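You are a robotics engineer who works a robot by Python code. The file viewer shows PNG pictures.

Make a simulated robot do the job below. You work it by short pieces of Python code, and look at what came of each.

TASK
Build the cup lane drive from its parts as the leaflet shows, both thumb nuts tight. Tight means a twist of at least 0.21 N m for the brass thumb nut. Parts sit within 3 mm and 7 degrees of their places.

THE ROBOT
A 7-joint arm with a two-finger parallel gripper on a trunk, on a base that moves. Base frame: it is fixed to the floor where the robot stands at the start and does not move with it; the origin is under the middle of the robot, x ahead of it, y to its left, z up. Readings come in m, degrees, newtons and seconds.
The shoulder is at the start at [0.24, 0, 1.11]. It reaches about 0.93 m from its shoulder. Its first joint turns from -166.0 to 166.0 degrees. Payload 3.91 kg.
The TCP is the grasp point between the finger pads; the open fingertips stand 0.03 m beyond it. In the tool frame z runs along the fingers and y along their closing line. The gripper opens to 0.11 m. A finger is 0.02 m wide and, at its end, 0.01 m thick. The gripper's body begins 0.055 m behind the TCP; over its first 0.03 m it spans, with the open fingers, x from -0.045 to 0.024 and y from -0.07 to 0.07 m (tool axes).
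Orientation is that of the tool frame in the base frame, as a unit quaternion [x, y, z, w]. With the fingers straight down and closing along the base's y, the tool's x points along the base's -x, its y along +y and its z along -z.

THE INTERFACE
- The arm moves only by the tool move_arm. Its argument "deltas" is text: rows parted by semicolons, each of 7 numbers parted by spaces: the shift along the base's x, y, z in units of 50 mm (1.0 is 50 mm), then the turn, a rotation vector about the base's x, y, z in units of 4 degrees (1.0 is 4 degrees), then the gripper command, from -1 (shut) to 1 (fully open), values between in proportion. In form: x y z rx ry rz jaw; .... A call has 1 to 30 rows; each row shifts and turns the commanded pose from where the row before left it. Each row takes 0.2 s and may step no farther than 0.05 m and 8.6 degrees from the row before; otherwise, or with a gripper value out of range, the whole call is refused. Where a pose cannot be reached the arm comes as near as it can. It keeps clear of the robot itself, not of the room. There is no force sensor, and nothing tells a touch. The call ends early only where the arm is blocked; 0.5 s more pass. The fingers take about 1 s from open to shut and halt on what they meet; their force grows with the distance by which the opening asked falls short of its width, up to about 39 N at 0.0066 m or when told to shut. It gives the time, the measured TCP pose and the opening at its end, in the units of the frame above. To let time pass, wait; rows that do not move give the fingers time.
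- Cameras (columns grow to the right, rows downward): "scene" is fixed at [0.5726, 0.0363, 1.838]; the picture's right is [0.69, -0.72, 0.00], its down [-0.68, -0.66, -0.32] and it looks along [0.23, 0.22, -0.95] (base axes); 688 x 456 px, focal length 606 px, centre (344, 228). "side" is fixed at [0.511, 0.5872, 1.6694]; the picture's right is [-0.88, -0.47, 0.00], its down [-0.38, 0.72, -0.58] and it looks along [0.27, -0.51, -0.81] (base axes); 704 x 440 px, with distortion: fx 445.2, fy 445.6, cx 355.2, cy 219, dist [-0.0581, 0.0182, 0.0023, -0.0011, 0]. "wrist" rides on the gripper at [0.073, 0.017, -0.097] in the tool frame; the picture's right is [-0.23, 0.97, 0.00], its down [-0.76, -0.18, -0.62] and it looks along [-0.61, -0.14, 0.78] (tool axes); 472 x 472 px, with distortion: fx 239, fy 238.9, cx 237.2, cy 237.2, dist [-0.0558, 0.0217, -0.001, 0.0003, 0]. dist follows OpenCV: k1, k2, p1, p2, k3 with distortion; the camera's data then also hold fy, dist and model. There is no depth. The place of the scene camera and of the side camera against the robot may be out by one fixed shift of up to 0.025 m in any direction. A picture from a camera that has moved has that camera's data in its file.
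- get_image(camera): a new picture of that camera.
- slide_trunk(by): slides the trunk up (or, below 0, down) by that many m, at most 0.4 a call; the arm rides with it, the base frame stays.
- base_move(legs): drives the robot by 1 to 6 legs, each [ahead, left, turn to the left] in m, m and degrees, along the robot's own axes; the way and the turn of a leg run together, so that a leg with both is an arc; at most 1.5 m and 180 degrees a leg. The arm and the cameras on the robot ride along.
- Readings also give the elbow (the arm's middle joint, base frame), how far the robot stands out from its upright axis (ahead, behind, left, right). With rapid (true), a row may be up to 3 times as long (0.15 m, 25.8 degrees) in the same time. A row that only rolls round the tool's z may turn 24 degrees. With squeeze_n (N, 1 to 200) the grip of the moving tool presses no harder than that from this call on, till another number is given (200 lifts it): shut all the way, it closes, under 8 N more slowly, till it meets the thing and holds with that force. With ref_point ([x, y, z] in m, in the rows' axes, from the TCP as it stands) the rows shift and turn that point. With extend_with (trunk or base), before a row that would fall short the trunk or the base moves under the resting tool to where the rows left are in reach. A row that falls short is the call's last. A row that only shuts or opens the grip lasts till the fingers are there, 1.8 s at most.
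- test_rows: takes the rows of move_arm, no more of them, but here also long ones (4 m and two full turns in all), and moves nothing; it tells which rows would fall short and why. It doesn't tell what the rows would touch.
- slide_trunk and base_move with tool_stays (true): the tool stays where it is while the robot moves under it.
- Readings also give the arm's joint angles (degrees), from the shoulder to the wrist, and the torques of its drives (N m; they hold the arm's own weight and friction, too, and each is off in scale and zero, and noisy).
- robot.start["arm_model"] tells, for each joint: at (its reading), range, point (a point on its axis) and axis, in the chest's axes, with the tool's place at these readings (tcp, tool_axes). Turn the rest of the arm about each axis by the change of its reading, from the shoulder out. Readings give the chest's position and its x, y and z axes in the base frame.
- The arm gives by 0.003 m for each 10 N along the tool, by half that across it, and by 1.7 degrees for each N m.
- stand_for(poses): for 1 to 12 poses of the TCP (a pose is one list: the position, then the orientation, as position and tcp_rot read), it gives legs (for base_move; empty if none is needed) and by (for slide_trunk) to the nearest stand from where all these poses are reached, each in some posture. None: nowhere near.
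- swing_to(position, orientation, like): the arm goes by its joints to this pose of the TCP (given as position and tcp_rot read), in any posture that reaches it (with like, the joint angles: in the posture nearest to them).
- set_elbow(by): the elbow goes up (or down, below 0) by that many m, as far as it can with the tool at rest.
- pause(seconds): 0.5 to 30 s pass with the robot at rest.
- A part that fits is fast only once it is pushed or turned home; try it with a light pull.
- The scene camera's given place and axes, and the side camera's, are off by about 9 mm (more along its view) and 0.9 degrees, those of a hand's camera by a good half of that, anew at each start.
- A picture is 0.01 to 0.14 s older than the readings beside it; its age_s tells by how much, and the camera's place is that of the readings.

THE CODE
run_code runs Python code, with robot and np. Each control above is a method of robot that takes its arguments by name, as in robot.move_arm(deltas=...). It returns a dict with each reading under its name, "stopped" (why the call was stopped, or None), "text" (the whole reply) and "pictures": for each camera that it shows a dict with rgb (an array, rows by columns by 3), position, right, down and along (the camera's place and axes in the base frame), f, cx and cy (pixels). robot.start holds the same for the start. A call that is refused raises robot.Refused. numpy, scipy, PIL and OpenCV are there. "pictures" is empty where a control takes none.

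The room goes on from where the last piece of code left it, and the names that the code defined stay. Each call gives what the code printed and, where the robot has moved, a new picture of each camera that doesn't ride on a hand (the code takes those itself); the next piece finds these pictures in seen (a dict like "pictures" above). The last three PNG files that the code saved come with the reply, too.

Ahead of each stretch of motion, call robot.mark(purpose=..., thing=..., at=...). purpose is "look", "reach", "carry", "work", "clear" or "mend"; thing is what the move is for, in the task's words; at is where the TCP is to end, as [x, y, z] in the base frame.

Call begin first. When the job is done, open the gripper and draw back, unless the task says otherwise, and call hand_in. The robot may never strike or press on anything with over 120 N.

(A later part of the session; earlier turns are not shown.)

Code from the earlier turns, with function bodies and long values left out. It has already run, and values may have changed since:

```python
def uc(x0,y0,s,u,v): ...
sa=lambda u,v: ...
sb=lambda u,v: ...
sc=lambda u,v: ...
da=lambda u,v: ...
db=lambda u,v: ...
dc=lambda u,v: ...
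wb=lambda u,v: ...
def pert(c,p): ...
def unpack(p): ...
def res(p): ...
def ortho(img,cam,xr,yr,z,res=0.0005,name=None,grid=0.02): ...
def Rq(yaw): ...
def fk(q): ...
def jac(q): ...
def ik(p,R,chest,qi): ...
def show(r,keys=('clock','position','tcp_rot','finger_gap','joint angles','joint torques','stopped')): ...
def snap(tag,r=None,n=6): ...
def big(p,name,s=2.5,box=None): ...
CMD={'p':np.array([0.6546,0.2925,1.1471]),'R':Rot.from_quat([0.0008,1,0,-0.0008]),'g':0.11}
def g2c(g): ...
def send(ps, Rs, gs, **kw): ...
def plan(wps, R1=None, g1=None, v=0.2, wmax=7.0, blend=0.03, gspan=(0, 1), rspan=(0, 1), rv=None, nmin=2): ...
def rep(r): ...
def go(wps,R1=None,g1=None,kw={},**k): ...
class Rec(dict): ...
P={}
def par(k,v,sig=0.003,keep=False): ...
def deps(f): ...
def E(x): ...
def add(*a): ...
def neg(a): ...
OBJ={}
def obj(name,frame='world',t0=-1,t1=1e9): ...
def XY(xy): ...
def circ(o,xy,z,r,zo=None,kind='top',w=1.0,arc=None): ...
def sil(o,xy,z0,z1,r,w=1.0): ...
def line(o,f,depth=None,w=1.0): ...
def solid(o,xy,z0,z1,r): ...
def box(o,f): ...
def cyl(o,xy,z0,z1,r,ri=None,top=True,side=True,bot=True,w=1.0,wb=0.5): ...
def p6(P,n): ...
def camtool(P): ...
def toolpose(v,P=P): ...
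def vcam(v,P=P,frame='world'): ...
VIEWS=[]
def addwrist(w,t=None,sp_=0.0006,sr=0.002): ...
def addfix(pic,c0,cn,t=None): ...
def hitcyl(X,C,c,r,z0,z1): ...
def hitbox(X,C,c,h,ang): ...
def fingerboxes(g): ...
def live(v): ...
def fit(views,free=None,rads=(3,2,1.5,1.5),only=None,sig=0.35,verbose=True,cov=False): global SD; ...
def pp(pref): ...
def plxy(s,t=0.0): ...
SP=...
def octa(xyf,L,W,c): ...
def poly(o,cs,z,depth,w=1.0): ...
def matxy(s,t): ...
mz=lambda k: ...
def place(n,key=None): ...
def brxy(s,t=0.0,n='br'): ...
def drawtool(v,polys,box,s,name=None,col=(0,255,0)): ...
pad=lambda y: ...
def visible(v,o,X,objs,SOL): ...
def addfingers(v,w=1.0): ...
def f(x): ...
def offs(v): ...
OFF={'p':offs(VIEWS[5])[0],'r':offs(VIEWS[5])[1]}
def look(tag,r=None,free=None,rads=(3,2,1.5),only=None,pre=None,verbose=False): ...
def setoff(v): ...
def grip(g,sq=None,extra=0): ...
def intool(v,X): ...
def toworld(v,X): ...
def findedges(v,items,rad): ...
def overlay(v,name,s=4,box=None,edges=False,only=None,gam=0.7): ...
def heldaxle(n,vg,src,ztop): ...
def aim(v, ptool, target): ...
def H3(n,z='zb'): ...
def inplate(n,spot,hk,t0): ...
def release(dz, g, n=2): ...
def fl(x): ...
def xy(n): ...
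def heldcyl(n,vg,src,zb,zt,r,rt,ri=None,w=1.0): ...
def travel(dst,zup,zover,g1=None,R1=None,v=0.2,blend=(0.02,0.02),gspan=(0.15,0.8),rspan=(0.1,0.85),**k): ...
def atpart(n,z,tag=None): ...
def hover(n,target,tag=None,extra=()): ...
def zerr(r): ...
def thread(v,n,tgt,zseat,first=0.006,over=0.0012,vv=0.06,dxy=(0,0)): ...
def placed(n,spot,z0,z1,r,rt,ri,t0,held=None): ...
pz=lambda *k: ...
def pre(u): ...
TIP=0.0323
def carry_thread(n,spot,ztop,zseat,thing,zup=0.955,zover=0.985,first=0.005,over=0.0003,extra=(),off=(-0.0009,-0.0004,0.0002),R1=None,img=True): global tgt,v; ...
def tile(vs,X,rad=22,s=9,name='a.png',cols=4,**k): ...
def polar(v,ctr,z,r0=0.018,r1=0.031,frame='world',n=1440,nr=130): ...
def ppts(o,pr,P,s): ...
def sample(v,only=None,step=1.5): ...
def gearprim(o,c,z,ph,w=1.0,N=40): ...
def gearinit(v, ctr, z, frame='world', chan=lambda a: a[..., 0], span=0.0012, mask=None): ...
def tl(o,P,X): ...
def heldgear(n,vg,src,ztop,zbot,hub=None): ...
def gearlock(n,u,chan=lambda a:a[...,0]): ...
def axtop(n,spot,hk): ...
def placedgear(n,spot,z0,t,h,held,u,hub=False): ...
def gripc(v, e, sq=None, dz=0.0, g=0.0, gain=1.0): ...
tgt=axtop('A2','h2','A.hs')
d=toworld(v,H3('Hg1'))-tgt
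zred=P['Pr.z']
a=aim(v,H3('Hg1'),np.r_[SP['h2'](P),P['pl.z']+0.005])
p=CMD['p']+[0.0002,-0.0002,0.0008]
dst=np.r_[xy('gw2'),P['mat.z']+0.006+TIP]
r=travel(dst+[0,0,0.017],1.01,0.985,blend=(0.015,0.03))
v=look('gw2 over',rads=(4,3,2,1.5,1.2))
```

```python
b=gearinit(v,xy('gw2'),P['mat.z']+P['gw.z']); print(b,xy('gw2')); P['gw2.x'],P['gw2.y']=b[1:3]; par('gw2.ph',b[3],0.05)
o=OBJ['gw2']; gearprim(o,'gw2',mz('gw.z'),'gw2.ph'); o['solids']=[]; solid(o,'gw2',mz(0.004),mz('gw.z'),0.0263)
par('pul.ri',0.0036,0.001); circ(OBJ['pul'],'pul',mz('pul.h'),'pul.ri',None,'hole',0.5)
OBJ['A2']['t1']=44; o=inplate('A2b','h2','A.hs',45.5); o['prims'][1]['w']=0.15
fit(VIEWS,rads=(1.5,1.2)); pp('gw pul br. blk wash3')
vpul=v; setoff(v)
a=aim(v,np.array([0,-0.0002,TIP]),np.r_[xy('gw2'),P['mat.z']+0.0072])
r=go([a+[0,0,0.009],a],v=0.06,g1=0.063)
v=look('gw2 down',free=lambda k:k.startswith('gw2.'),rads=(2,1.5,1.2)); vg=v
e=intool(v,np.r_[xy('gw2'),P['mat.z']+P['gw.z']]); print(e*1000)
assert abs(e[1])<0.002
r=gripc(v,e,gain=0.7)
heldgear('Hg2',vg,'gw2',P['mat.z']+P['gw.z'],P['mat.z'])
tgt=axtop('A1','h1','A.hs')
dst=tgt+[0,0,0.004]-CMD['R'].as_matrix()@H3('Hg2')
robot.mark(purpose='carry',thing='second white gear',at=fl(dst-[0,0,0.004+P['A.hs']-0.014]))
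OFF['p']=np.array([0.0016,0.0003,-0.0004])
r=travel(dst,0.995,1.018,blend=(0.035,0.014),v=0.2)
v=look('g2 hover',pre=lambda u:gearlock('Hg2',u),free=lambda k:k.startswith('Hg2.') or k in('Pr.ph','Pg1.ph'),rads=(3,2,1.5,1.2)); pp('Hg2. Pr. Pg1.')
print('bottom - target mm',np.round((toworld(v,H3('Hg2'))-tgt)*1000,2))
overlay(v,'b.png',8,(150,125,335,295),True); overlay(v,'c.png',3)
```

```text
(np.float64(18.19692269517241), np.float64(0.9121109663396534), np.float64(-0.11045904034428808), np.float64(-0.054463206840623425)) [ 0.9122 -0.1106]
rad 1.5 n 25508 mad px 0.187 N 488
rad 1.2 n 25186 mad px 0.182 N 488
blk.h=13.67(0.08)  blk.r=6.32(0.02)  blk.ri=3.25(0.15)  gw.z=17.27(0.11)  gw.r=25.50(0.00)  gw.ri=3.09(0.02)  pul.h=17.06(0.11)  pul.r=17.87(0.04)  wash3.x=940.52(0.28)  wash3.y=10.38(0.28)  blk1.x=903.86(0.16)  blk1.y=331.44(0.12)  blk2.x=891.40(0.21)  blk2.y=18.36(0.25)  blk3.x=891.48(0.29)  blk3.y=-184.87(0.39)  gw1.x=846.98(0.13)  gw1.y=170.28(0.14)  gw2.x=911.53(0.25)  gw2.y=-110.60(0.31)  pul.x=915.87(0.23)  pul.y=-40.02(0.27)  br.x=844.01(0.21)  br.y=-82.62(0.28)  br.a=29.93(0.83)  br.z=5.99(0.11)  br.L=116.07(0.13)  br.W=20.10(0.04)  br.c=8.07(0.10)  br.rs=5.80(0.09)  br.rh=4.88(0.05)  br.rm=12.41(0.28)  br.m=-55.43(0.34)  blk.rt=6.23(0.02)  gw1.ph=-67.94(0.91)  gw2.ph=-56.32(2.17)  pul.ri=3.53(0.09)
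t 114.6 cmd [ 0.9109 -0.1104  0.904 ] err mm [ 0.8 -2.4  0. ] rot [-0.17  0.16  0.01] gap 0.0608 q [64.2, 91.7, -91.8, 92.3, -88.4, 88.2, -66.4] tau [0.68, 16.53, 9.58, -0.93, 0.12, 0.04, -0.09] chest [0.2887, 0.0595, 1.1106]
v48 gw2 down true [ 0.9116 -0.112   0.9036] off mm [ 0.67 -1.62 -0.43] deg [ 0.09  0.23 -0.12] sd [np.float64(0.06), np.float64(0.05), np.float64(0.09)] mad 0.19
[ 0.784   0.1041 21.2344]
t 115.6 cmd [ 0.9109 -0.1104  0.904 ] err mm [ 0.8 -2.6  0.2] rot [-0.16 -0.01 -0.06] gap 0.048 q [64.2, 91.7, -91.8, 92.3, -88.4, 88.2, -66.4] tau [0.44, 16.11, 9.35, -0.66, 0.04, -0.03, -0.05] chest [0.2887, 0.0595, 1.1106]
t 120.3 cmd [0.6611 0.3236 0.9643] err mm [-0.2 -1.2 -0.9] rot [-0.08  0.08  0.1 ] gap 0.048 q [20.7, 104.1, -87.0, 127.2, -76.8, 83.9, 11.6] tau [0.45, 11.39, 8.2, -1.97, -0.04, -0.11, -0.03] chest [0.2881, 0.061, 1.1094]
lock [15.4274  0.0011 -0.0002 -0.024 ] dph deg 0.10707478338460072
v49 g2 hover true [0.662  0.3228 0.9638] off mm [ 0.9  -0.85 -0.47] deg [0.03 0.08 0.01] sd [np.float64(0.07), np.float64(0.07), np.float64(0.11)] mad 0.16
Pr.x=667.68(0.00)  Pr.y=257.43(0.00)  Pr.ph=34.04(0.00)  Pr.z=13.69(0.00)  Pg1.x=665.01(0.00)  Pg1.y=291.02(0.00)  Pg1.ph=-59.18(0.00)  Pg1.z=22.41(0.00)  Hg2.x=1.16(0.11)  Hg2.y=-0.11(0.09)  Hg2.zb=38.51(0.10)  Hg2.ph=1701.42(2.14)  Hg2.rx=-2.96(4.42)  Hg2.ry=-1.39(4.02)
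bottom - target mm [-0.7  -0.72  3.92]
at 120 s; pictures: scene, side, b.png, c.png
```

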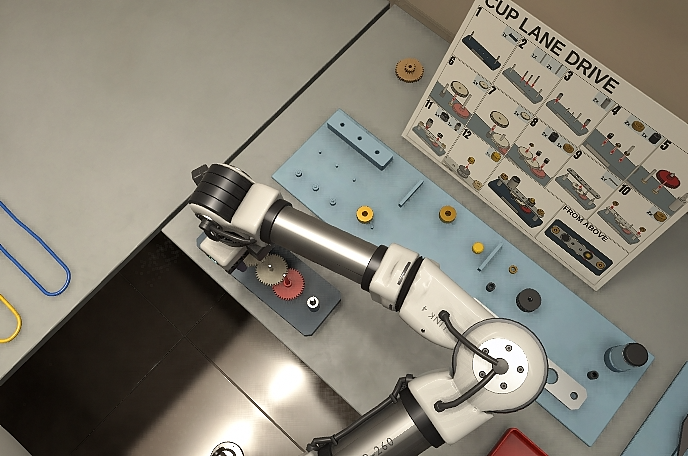

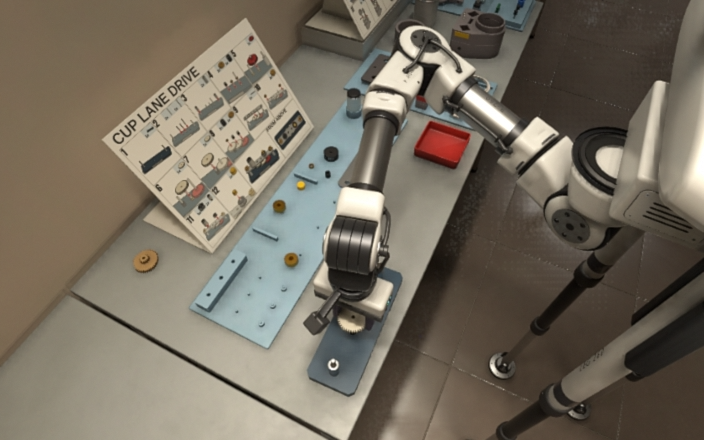

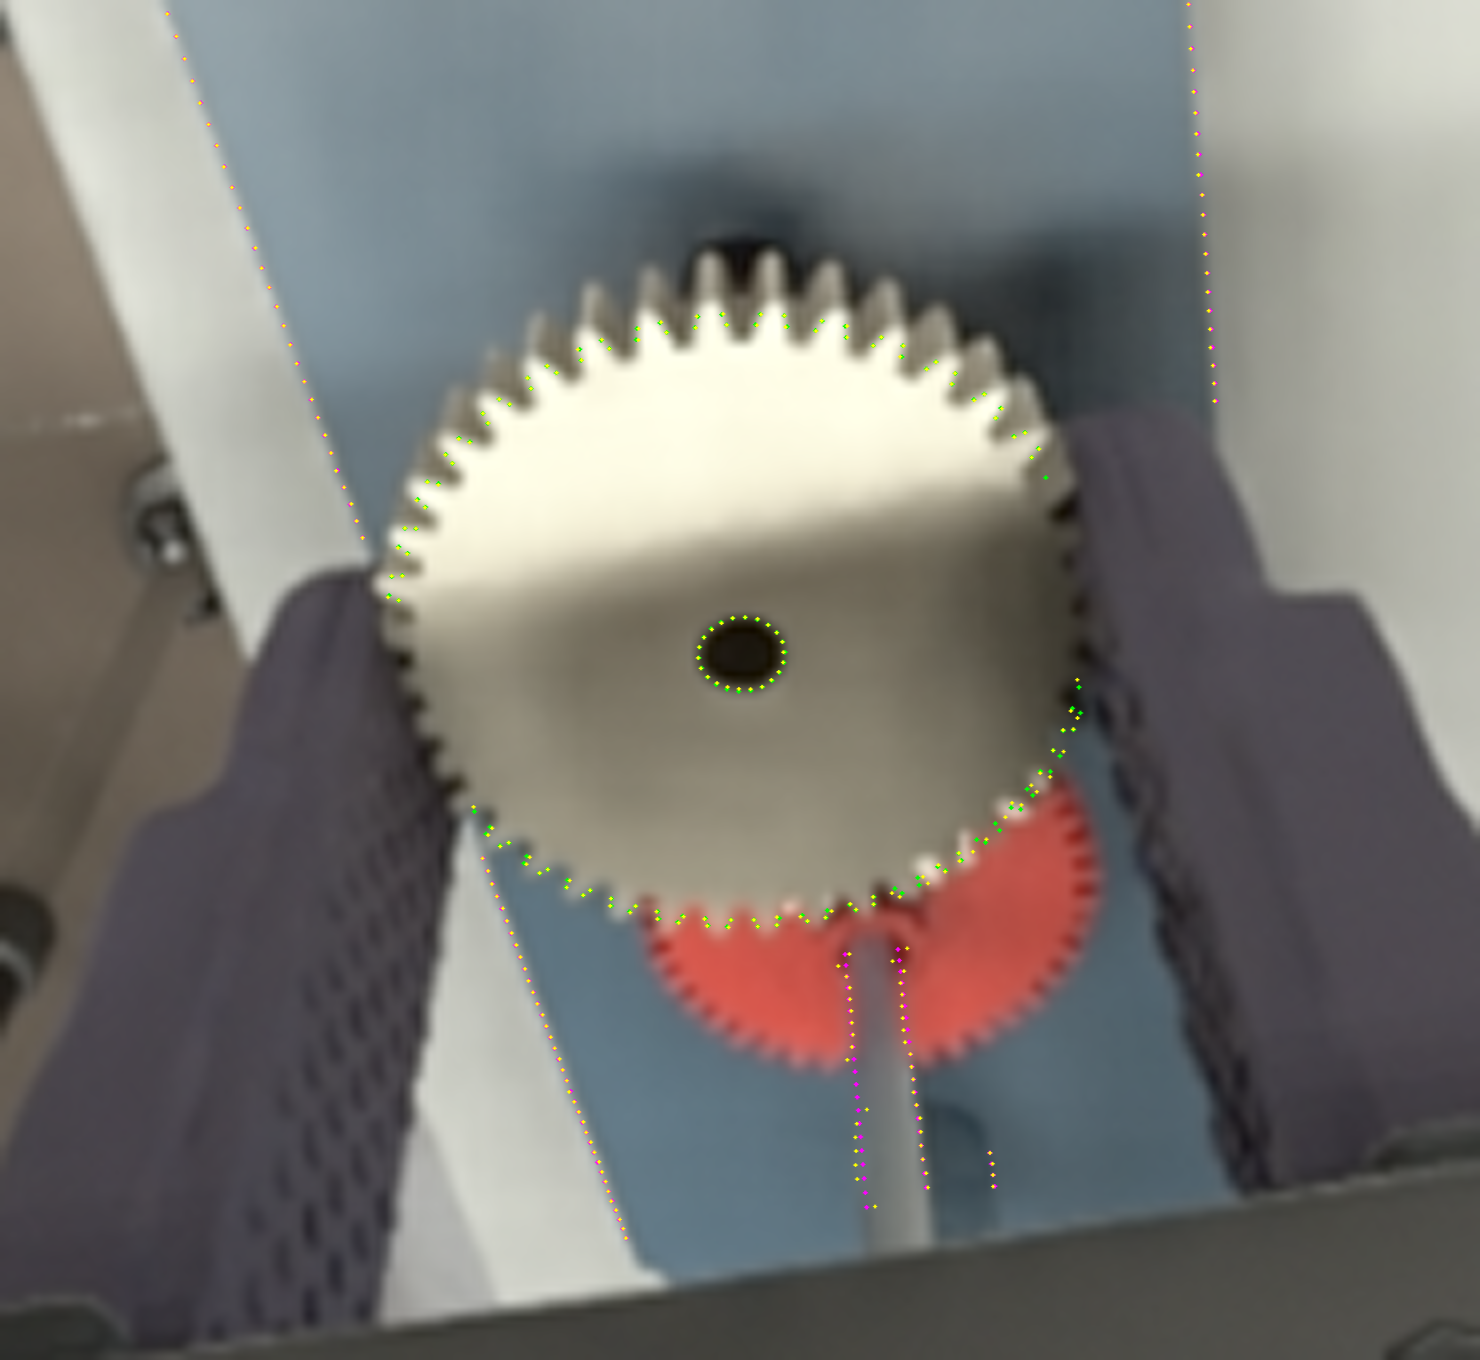

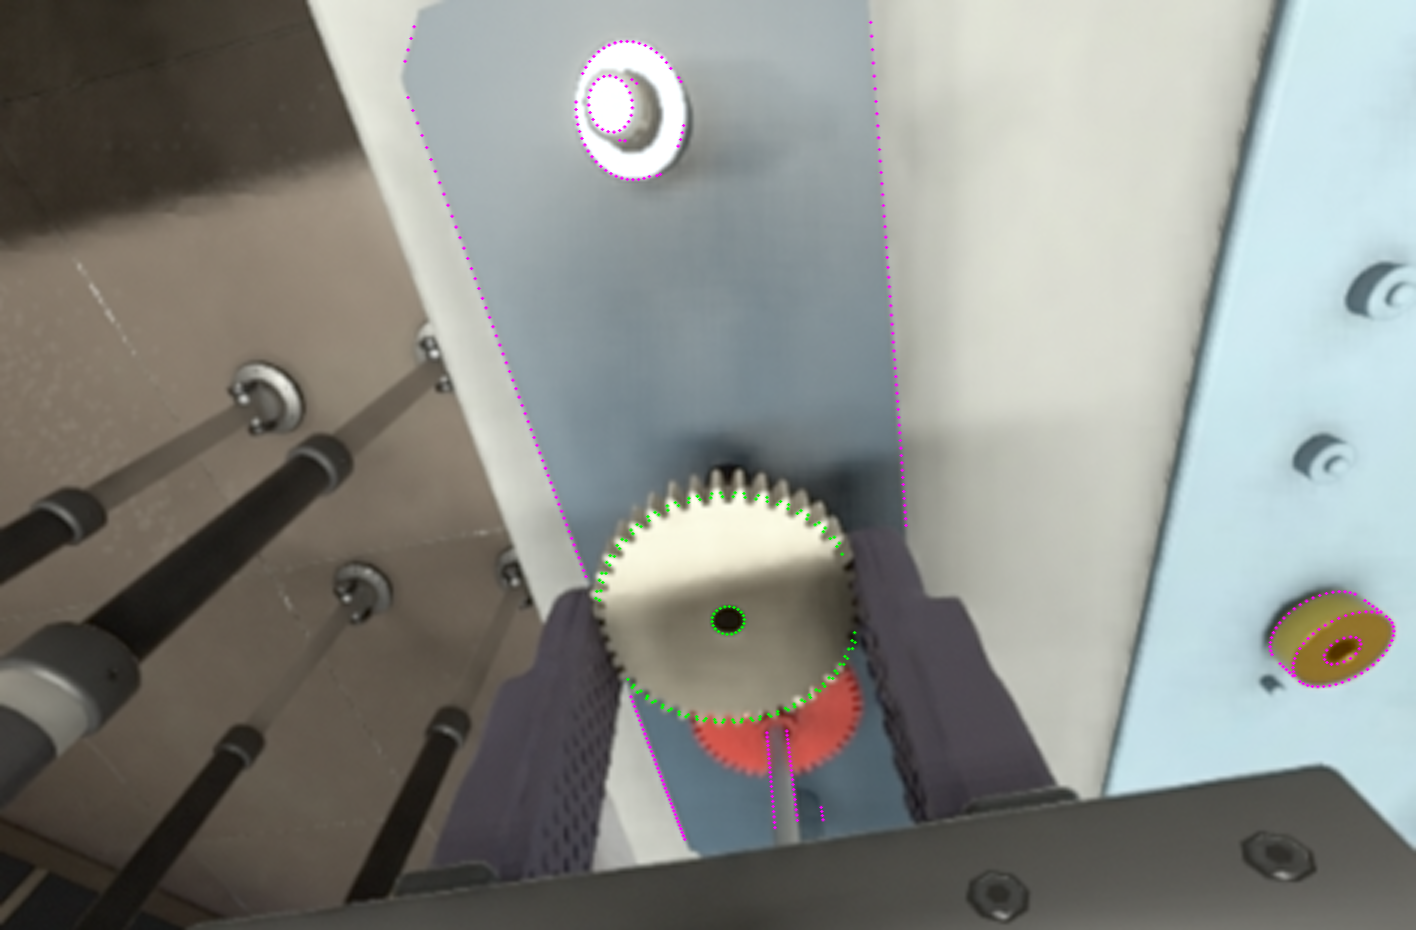

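```python
def aim2(v,ptool,target,gain=0.7):
    d=np.asarray(target)-toworld(v,ptool); d[:2]*=gain
    return v['w']['cmd'][0]+d
a=aim2(v,H3('Hg2'),tgt)
r=go([a+[0,0,0.0015],a-[0,0,0.005]],v=0.025,blend=0.001)
assert zerr(r)<0.0018
v=look('g2 entered',rads=(2,1.5,1.2)); print((toworld(v,H3('Hg2'))-tgt)*1000)
a=aim2(v,H3('Hg2'),np.r_[SP['h1'](P),P['pl.z']+0.0222-0.002])
r=go([a],v=0.04)
assert zerr(r)<0.0015
r=go([a-[0,0,0.0202-0.0138+0.001]],v=0.025)
v=look('g2 seated',free=lambda k:k.startswith('Hg2.'),rads=(2,1.5,1.2)); pp('Hg2.'); d=toworld(v,H3('Hg2'))-np.r_[SP['h1'](P),P['pl.z']]; print('bottom - plate mm',np.round(d*1000,2))
overlay(v,'b.png',8,(150,125,335,295))
```

```text
t 121.2 cmd [0.6616 0.3241 0.9554] err mm [-0.7 -1.2  0.2] rot [-0.08  0.08  0.1 ] gap 0.048 q [20.5, 103.6, -88.2, 127.2, -78.0, 83.2, 11.7] tau [0.22, 11.44, 8.1, -2.21, 0.0, -0.07, -0.09] chest [0.2881, 0.061, 1.1093]
v50 g2 entered true [0.6625 0.323  0.955 ] off mm [ 0.93 -1.09 -0.37] deg [0.01 0.03 0.09] sd [np.float64(0.1), np.float64(0.1), np.float64(0.14)] mad 0.31
[-0.1466 -0.4639 -4.9009]
t 122.4 cmd [0.6617 0.3244 0.9368] err mm [-0.8 -2.2 -0.1] rot [ 0.    0.   -0.06] gap 0.048 q [20.1, 102.0, -90.4, 127.5, -80.6, 82.4, 12.3] tau [0.47, 11.47, 8.07, -1.48, -0.06, -0.08, -0.02] chest [0.2889, 0.059, 1.109]
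t 123.1 cmd [0.6617 0.3244 0.9294] err mm [ 0.6 -2.2 -0.6] rot [ 0.    0.   -0.06] gap 0.048 q [20.0, 101.6, -91.3, 127.6, -81.4, 82.0, 12.4] tau [0.03, 11.56, 7.14, -1.19, 0.09, -0.14, -0.02] chest [0.2889, 0.0589, 1.1091]
v51 g2 seated true [0.6629 0.3224 0.9292] off mm [ 1.25 -2.02 -0.24] deg [-0.07 -0.07  0.21] sd [np.float64(0.05), np.float64(0.06), np.float64(0.12)] mad 0.29
Hg2.x=1.18(0.13)  Hg2.y=-0.10(0.10)  Hg2.zb=38.51(0.10)  Hg2.ph=1701.14(2.31)  Hg2.rx=-2.99(4.46)  Hg2.ry=-0.43(4.16)
bottom - plate mm [ 0.37 -1.09 12.93]
at 123 s; pictures: scene, side, b.png
```

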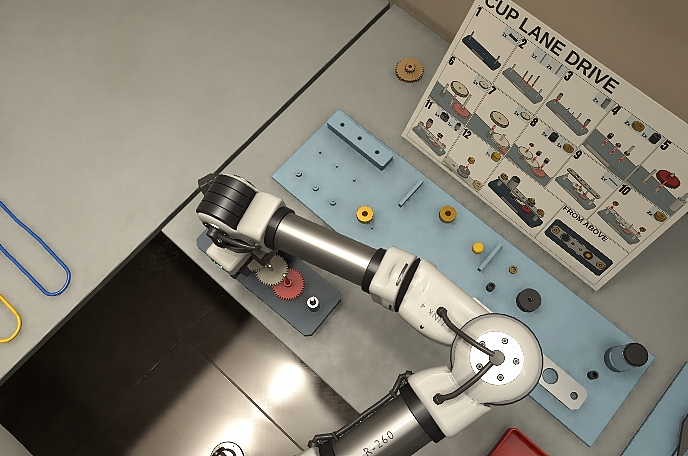

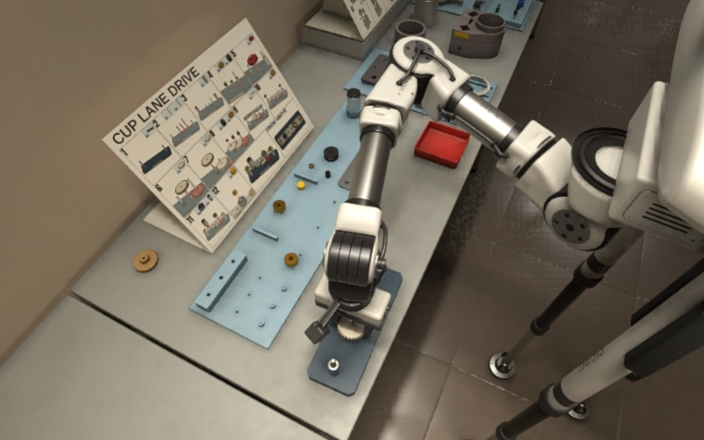

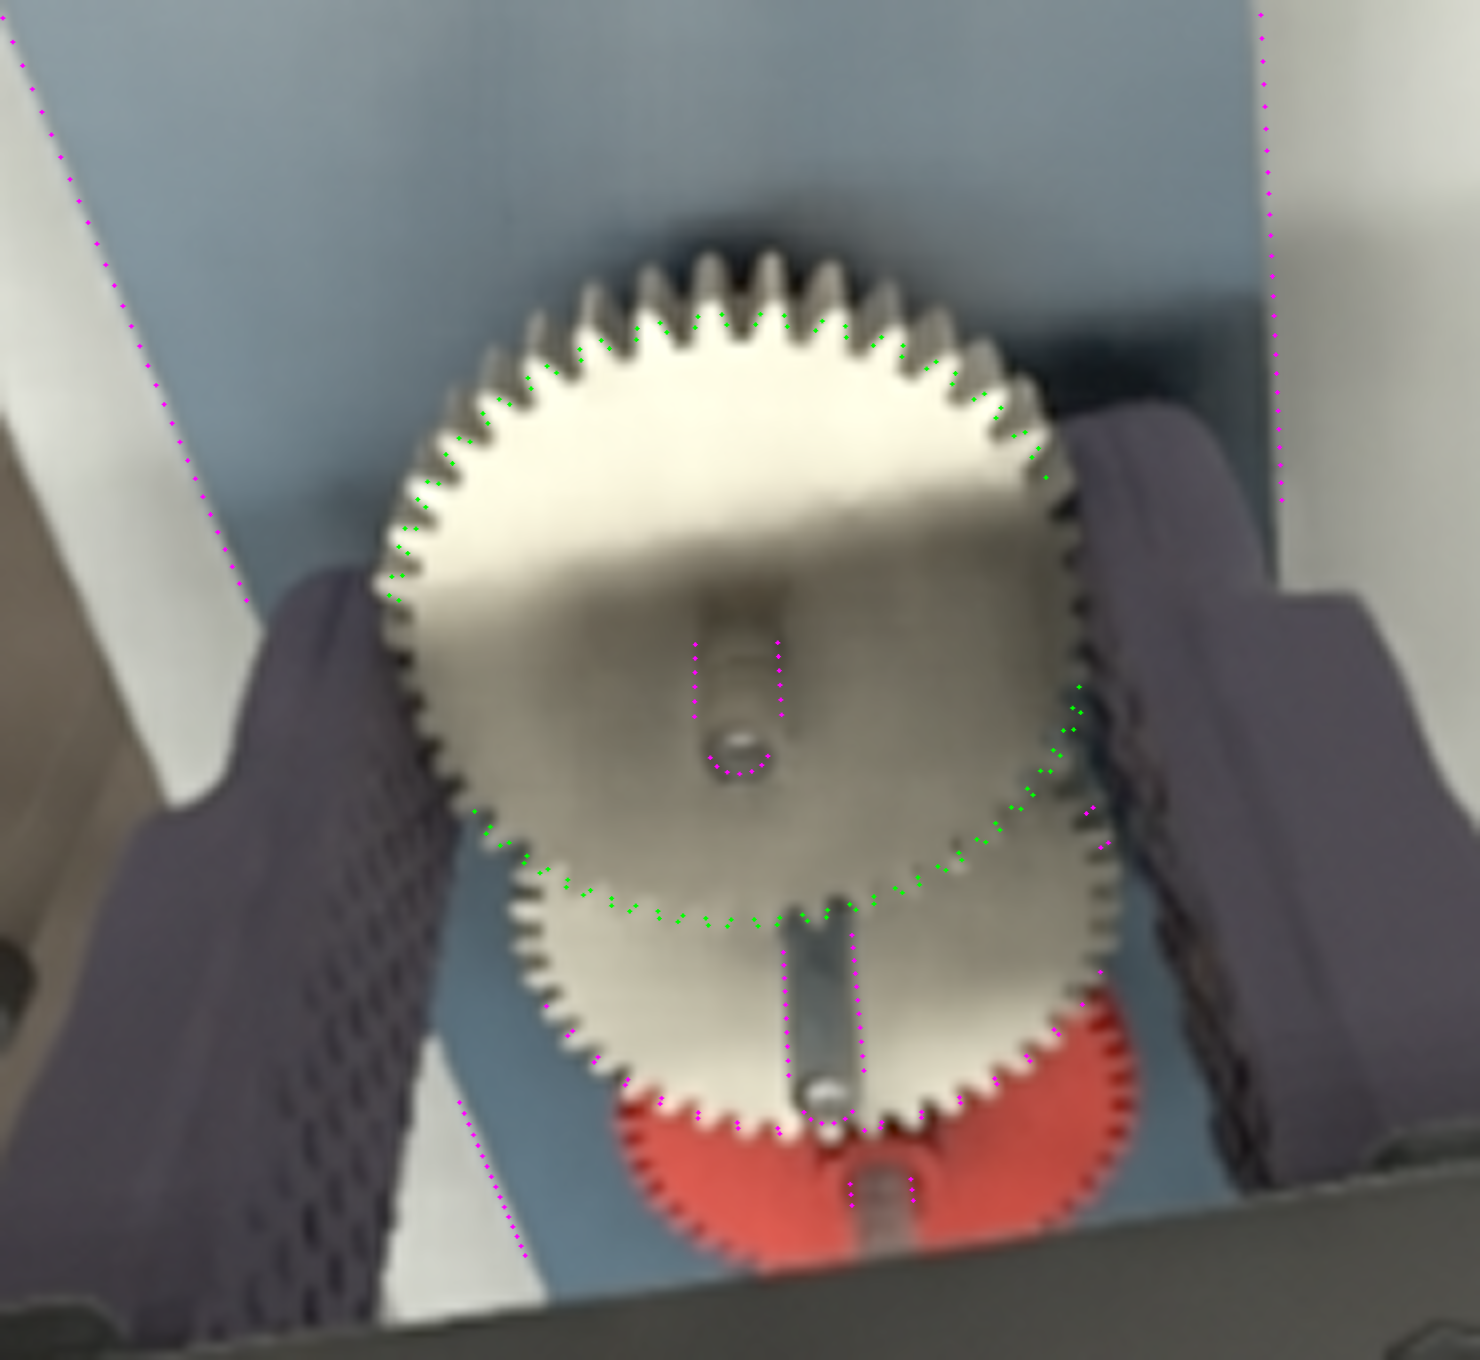

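```python
placedgear('Pg2','h1',0.0138,P['gw.z'],P['gw.z'],'Hg2',v)
OBJ['A1']['t1']=49; o=inplate('A1b','h1','A.hs',v['t']+0.5); o['prims'][1]['w']=0.15
robot.mark(purpose='clear',thing='second white gear',at=fl(np.r_[tgt[:2],0.99]))
p=CMD['p']+[0,0.0003,0.0007]
r=send([p,p],[CMD['R']]*2,[0,0.066]); rep(r)
v=look('g2 released',free=lambda k:k.startswith('Pg2.') or k.startswith('A1b.'),rads=(3,2,1.5,1.2)); pp('Pg2. A1b.'); print(SP['h1'](P))
overlay(v,'a.png',3)
ux=CMD['R'].as_matrix()[:,0]
dst=np.r_[xy('blk2'),P['mat.z']+0.0055+TIP]-ux*0.004
robot.mark(purpose='reach',thing='black spacer for the middle axle',at=fl(dst))
OFF['p']=np.array([0.0011,-0.0007,-0.0002])
r=travel(dst,1.01,0.96,g1=0.025,blend=(0.015,0.03),gspan=(0.25,0.8))
v,e=atpart('blk2',P['mat.z']+0.01); vg=v; print('tips over mat',toworld(v,[0,0,TIP])[2]-P['mat.z'])
overlay(v,'c.png',3)
```

```text
t 123.9 cmd [0.6617 0.3247 0.9301] err mm [-2.  -2.2 -2. ] rot [-0.08 -0.08 -0.06] gap 0.066 q [19.8, 101.6, -91.5, 127.7, -81.6, 81.9, 12.7] tau [0.55, 11.38, 8.18, -1.66, 0.02, -0.07, -0.1] chest [0.289, 0.059, 1.109]
v52 g2 released true [0.6622 0.3234 0.9291] off mm [ 0.55 -1.32 -1.08] deg [ 0.09 -0.14 -0.02] sd [np.float64(0.04), np.float64(0.06), np.float64(0.08)] mad 0.25
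Pg2.x=662.77(0.12)  Pg2.y=324.66(0.25)  Pg2.ph=-89.61(3.66)  Pg2.z=30.47(0.43)  A1b.tx=-2.34(2.25)  A1b.ty=0.04(4.77)
[0.6624 0.3246]
t 127.9 cmd [0.8906 0.0151 0.9031] err mm [ 1.  -1.1 -1.2] rot [-0.24 -0.09  0.1 ] gap 0.0258 q [56.4, 92.8, -91.9, 102.9, -88.0, 87.6, -48.1] tau [0.86, 15.08, 9.27, -0.57, -0.01, -0.07, -0.01] chest [0.2894, 0.0594, 1.105]
v53 blk2 down true [0.8921 0.0139 0.9015] off mm [ 1.5  -1.17 -1.56] deg [-0.17  0.04 -0.14] sd [np.float64(0.06), np.float64(0.05), np.float64(0.06)] mad 0.55
blk2 in tool mm [ 4.08 -0.46 26.43]
tips over mat 0.004140840111848676
at 128 s; pictures: scene, side, a.png, c.png
```

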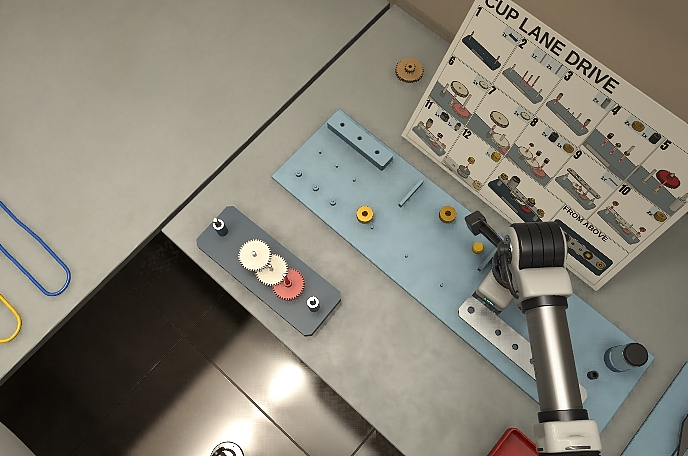

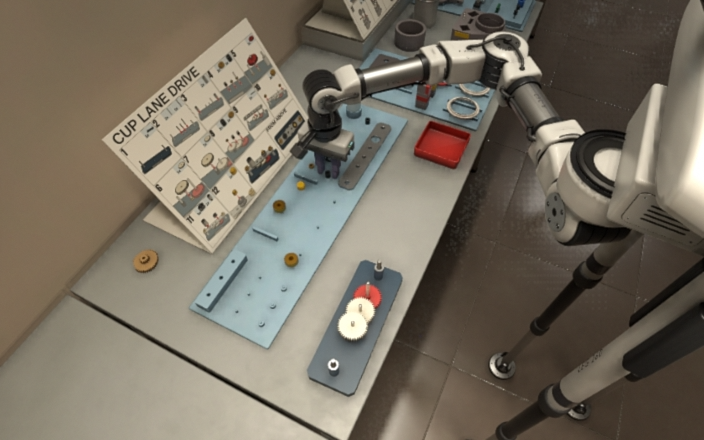

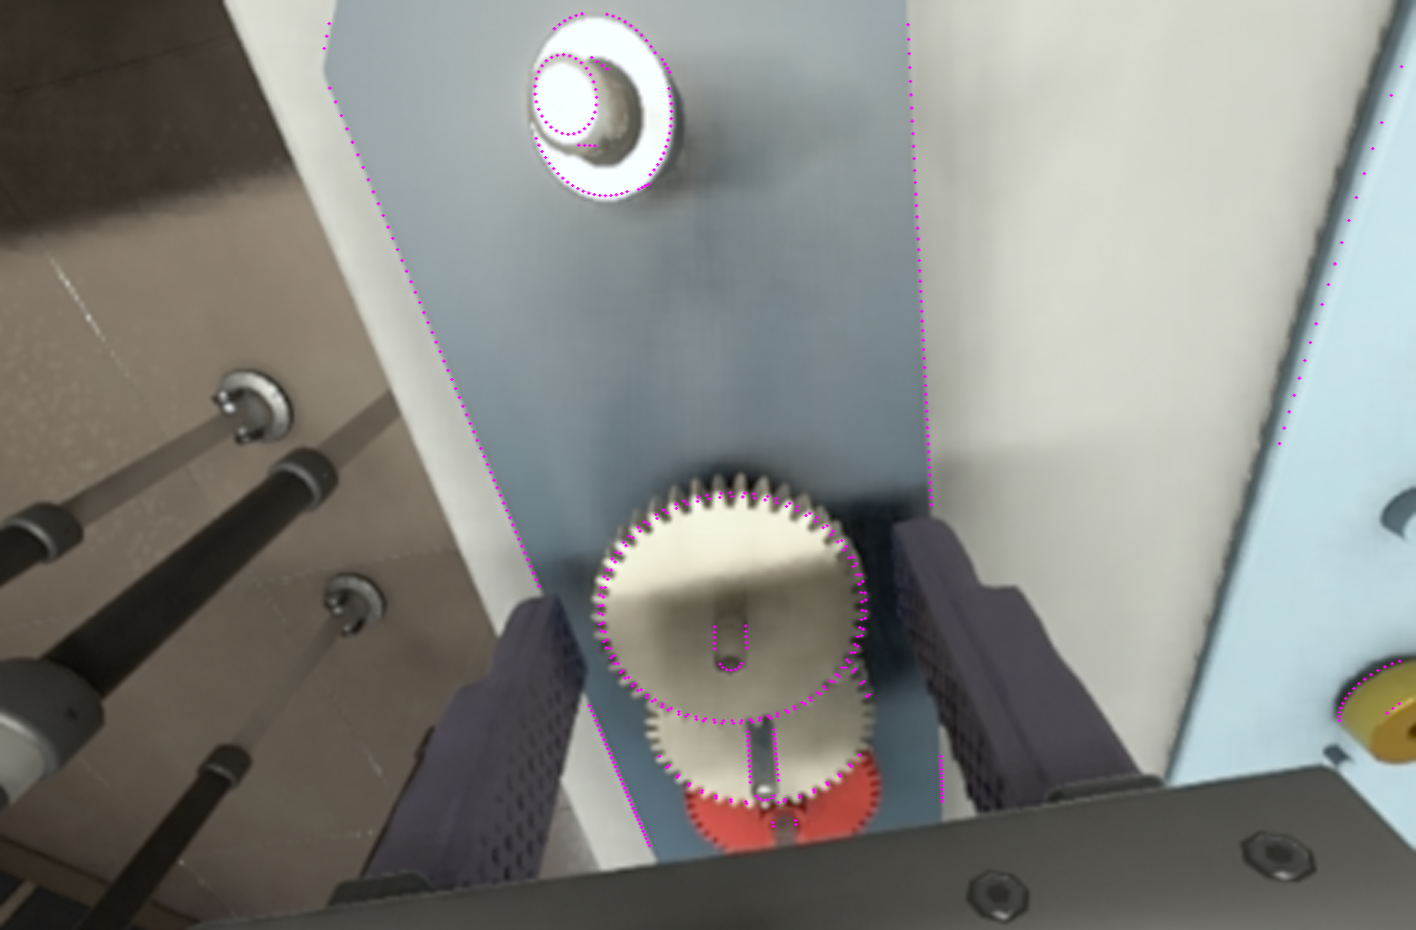

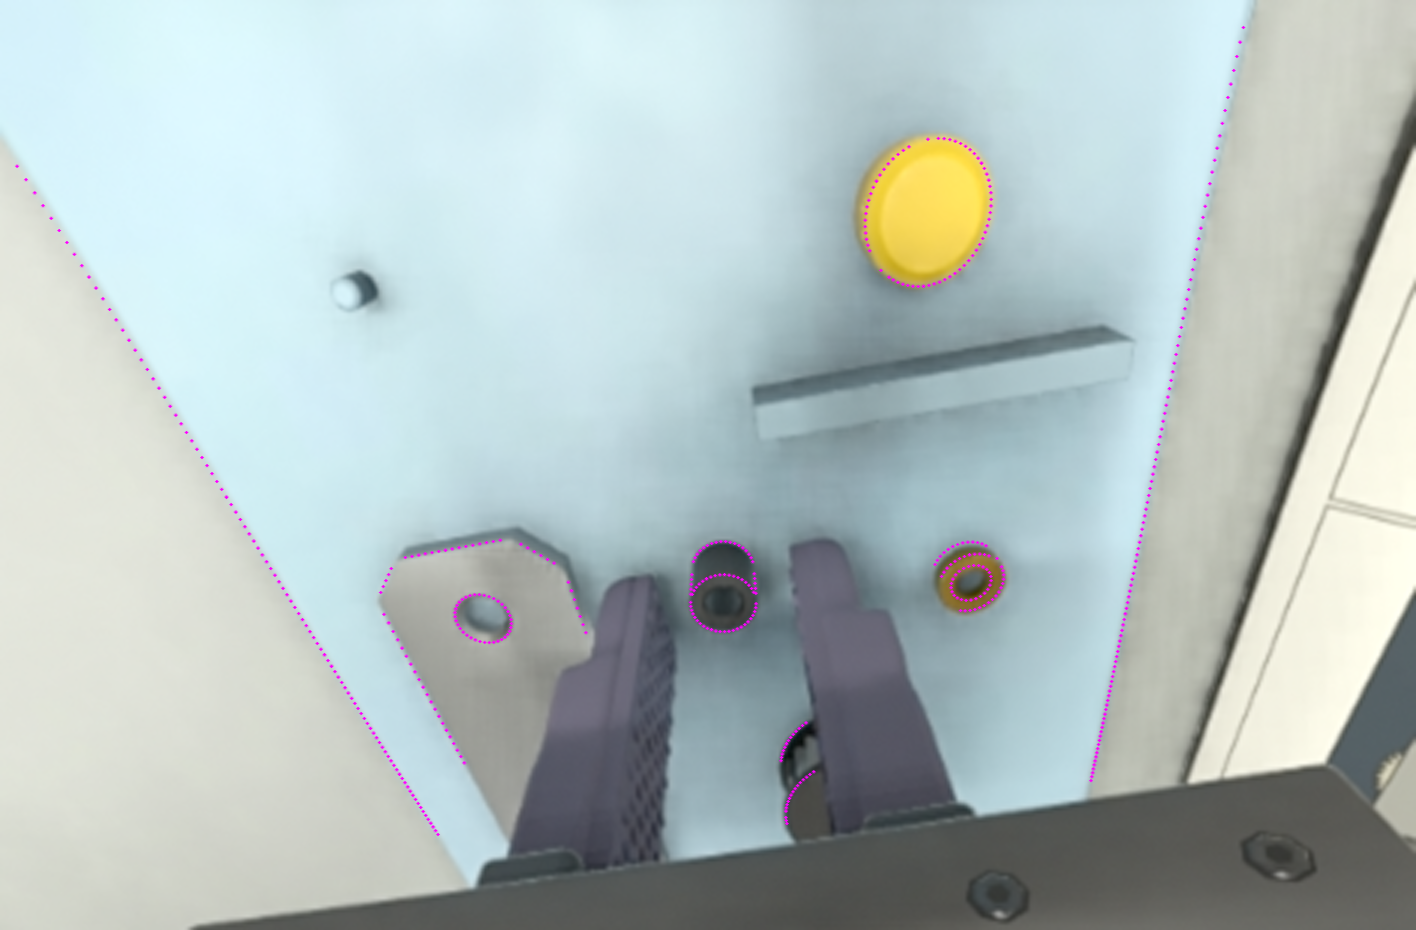

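```python
# cap: body radius, rounded top
o=obj('cap'); par('cap.r',0.0092,0.001); par('cap.z',0.0125,0.002); par('cap.rt',0.0075,0.001)
c=vcam(v); X=c.onz(uc(0,0,3,928,211),P['mat.z']+0.0125); print(X,xy('cap')); P['cap.x'],P['cap.y']=X[:2]
circ(o,'cap',mz(add('cap.z',-0.0012)),'cap.r','mat.z','top',0.7,arc=(-1,0.0)); circ(o,'cap',mz(0.0003),'cap.r',mz('cap.z'),'bot',0.7); sil(o,'cap','mat.z',mz(add('cap.z',-0.0012)),'cap.r'); solid(o,'cap','mat.z',mz('cap.z'),'cap.r')
o=obj('wash3'); par('w3.h',0.0049,0.002); par('w3.z',0.0,0.001); P['wash3.y']-=0.0005
cyl(o,'wash3',mz('w3.z'),mz('w3.h'),'wash.r','wash.ri'); o['prims'][0]['r']=E('wash.rt')
for i in(50,51,52):
    u=VIEWS[i]
    for k in('x','y','z','rx','ry','rz'): P[u['n']+'.'+k]=0
    P[u['n']+'.y']=0.001
    fit([u],free=lambda k:k.startswith(u['n']+'.'),rads=(5,4,3,2,1.5),verbose=False); print(u['n'],offs(u))
fit([VIEWS[i] for i in (0,1,3,4,5,6,33,36,47,53)],free=lambda k:k.startswith(('cap','w3','wash3','v53.','blk2')),rads=(3,2,1.5))
fit(VIEWS,rads=(2,1.5,1.2)); pp('cap w3 wash blk Pg Pr A mat.z pl.z')
for i in(49,50,51,52,53): print(i,offs(VIEWS[i]))
tile([VIEWS[i] for i in(1,3,4,33,53,0)],np.r_[xy('wash3'),P['mat.z']+0.003],rad=18,s=10,cols=3,name='a.png')
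tile([VIEWS[i] for i in(0,1,4,5,53,3)],np.r_[xy('cap'),P['mat.z']+0.006],rad=30,s=7,cols=3,name='b.png')
overlay(VIEWS[52],'c.png',3)
```

```text
[0.9284 0.0755 0.8776] [0.9286 0.0748]
v50 (array([ 0.0012, -0.0009,  0.    ]), array([0.0011, 0.0018, 0.    ]))
v51 (array([ 0.0016, -0.0012,  0.0007]), array([-0.0005,  0.0004, -0.0001]))
v52 (array([ 0.0006, -0.0008, -0.0009]), array([-0.0012, -0.0008, -0.0006]))
rad 3 n 6727 mad px 0.226 N 16
rad 2 n 6701 mad px 0.215 N 16
rad 1.5 n 6662 mad px 0.212 N 16
rad 2 n 28605 mad px 0.193 N 537
rad 1.5 n 28445 mad px 0.19 N 537
rad 1.2 n 28040 mad px 0.184 N 537
pl.z=877.91(0.19)  mat.z=865.12(0.20)  wash.h=4.90(0.08)  wash.r=6.59(0.03)  wash.ri=3.97(0.02)  blk.h=13.80(0.08)  blk.r=6.32(0.02)  blk.ri=3.22(0.16)  cap.z=12.73(0.61)  cap.r=8.83(0.07)  wash1.x=838.82(0.12)  wash1.y=356.23(0.10)  wash2.x=887.84(0.16)  wash2.y=109.22(0.16)  wash3.x=940.98(0.23)  wash3.y=9.67(0.26)  blk1.x=903.69(0.14)  blk1.y=331.44(0.11)  blk2.x=891.21(0.18)  blk2.y=17.98(0.21)  blk3.x=891.26(0.25)  blk3.y=-185.12(0.34)  cap.x=928.38(0.20)  cap.y=75.26(0.20)  wash.rt=6.45(0.02)  blk.rt=6.26(0.02)  cap.rt=7.50(0.00)  A.hs=43.65(0.15)  A.hl=69.90(0.15)  A1.tx=1.25(0.90)  A1.ty=1.08(1.09)  A2.tx=4.21(1.11)  A2.ty=-1.15(0.92)  A3.tx=4.67(0.66)  A3.ty=-0.30(0.74)  Pr.x=667.55(0.16)  Pr.y=257.40(0.27)  Pr.ph=33.53(6.20)  Pr.z=13.69(0.42)  Pg1.x=664.87(0.09)  Pg1.y=291.06(0.22)  Pg1.ph=-59.86(1.87)  Pg1.z=22.52(0.32)  A2b.tx=0.52(1.27)  A2b.ty=-1.80(4.20)  Pg2.x=662.52(0.14)  Pg2.y=324.83(0.25)  Pg2.ph=-94.10(3.49)  Pg2.z=29.83(0.44)  A1b.tx=-2.33(2.11)  A1b.ty=0.00(4.27)  w3.h=4.65(0.26)  w3.z=0.21(0.30)
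49 (array([ 0.0007, -0.0009, -0.0005]), array([-0.0001,  0.0013,  0.    ]))
50 (array([ 0.0011, -0.001 , -0.    ]), array([ 0.0008,  0.0018, -0.0002]))
51 (array([ 0.0014, -0.0013,  0.0008]), array([-0.0013,  0.0006, -0.0002]))
52 (array([ 0.0005, -0.0009, -0.0009]), array([-0.0014, -0.0004, -0.0007]))
53 (array([ 0.0013, -0.0011, -0.0012]), array([-0.0028,  0.0008,  0.0005]))
at 128 s; pictures: a.png, b.png, c.png
```

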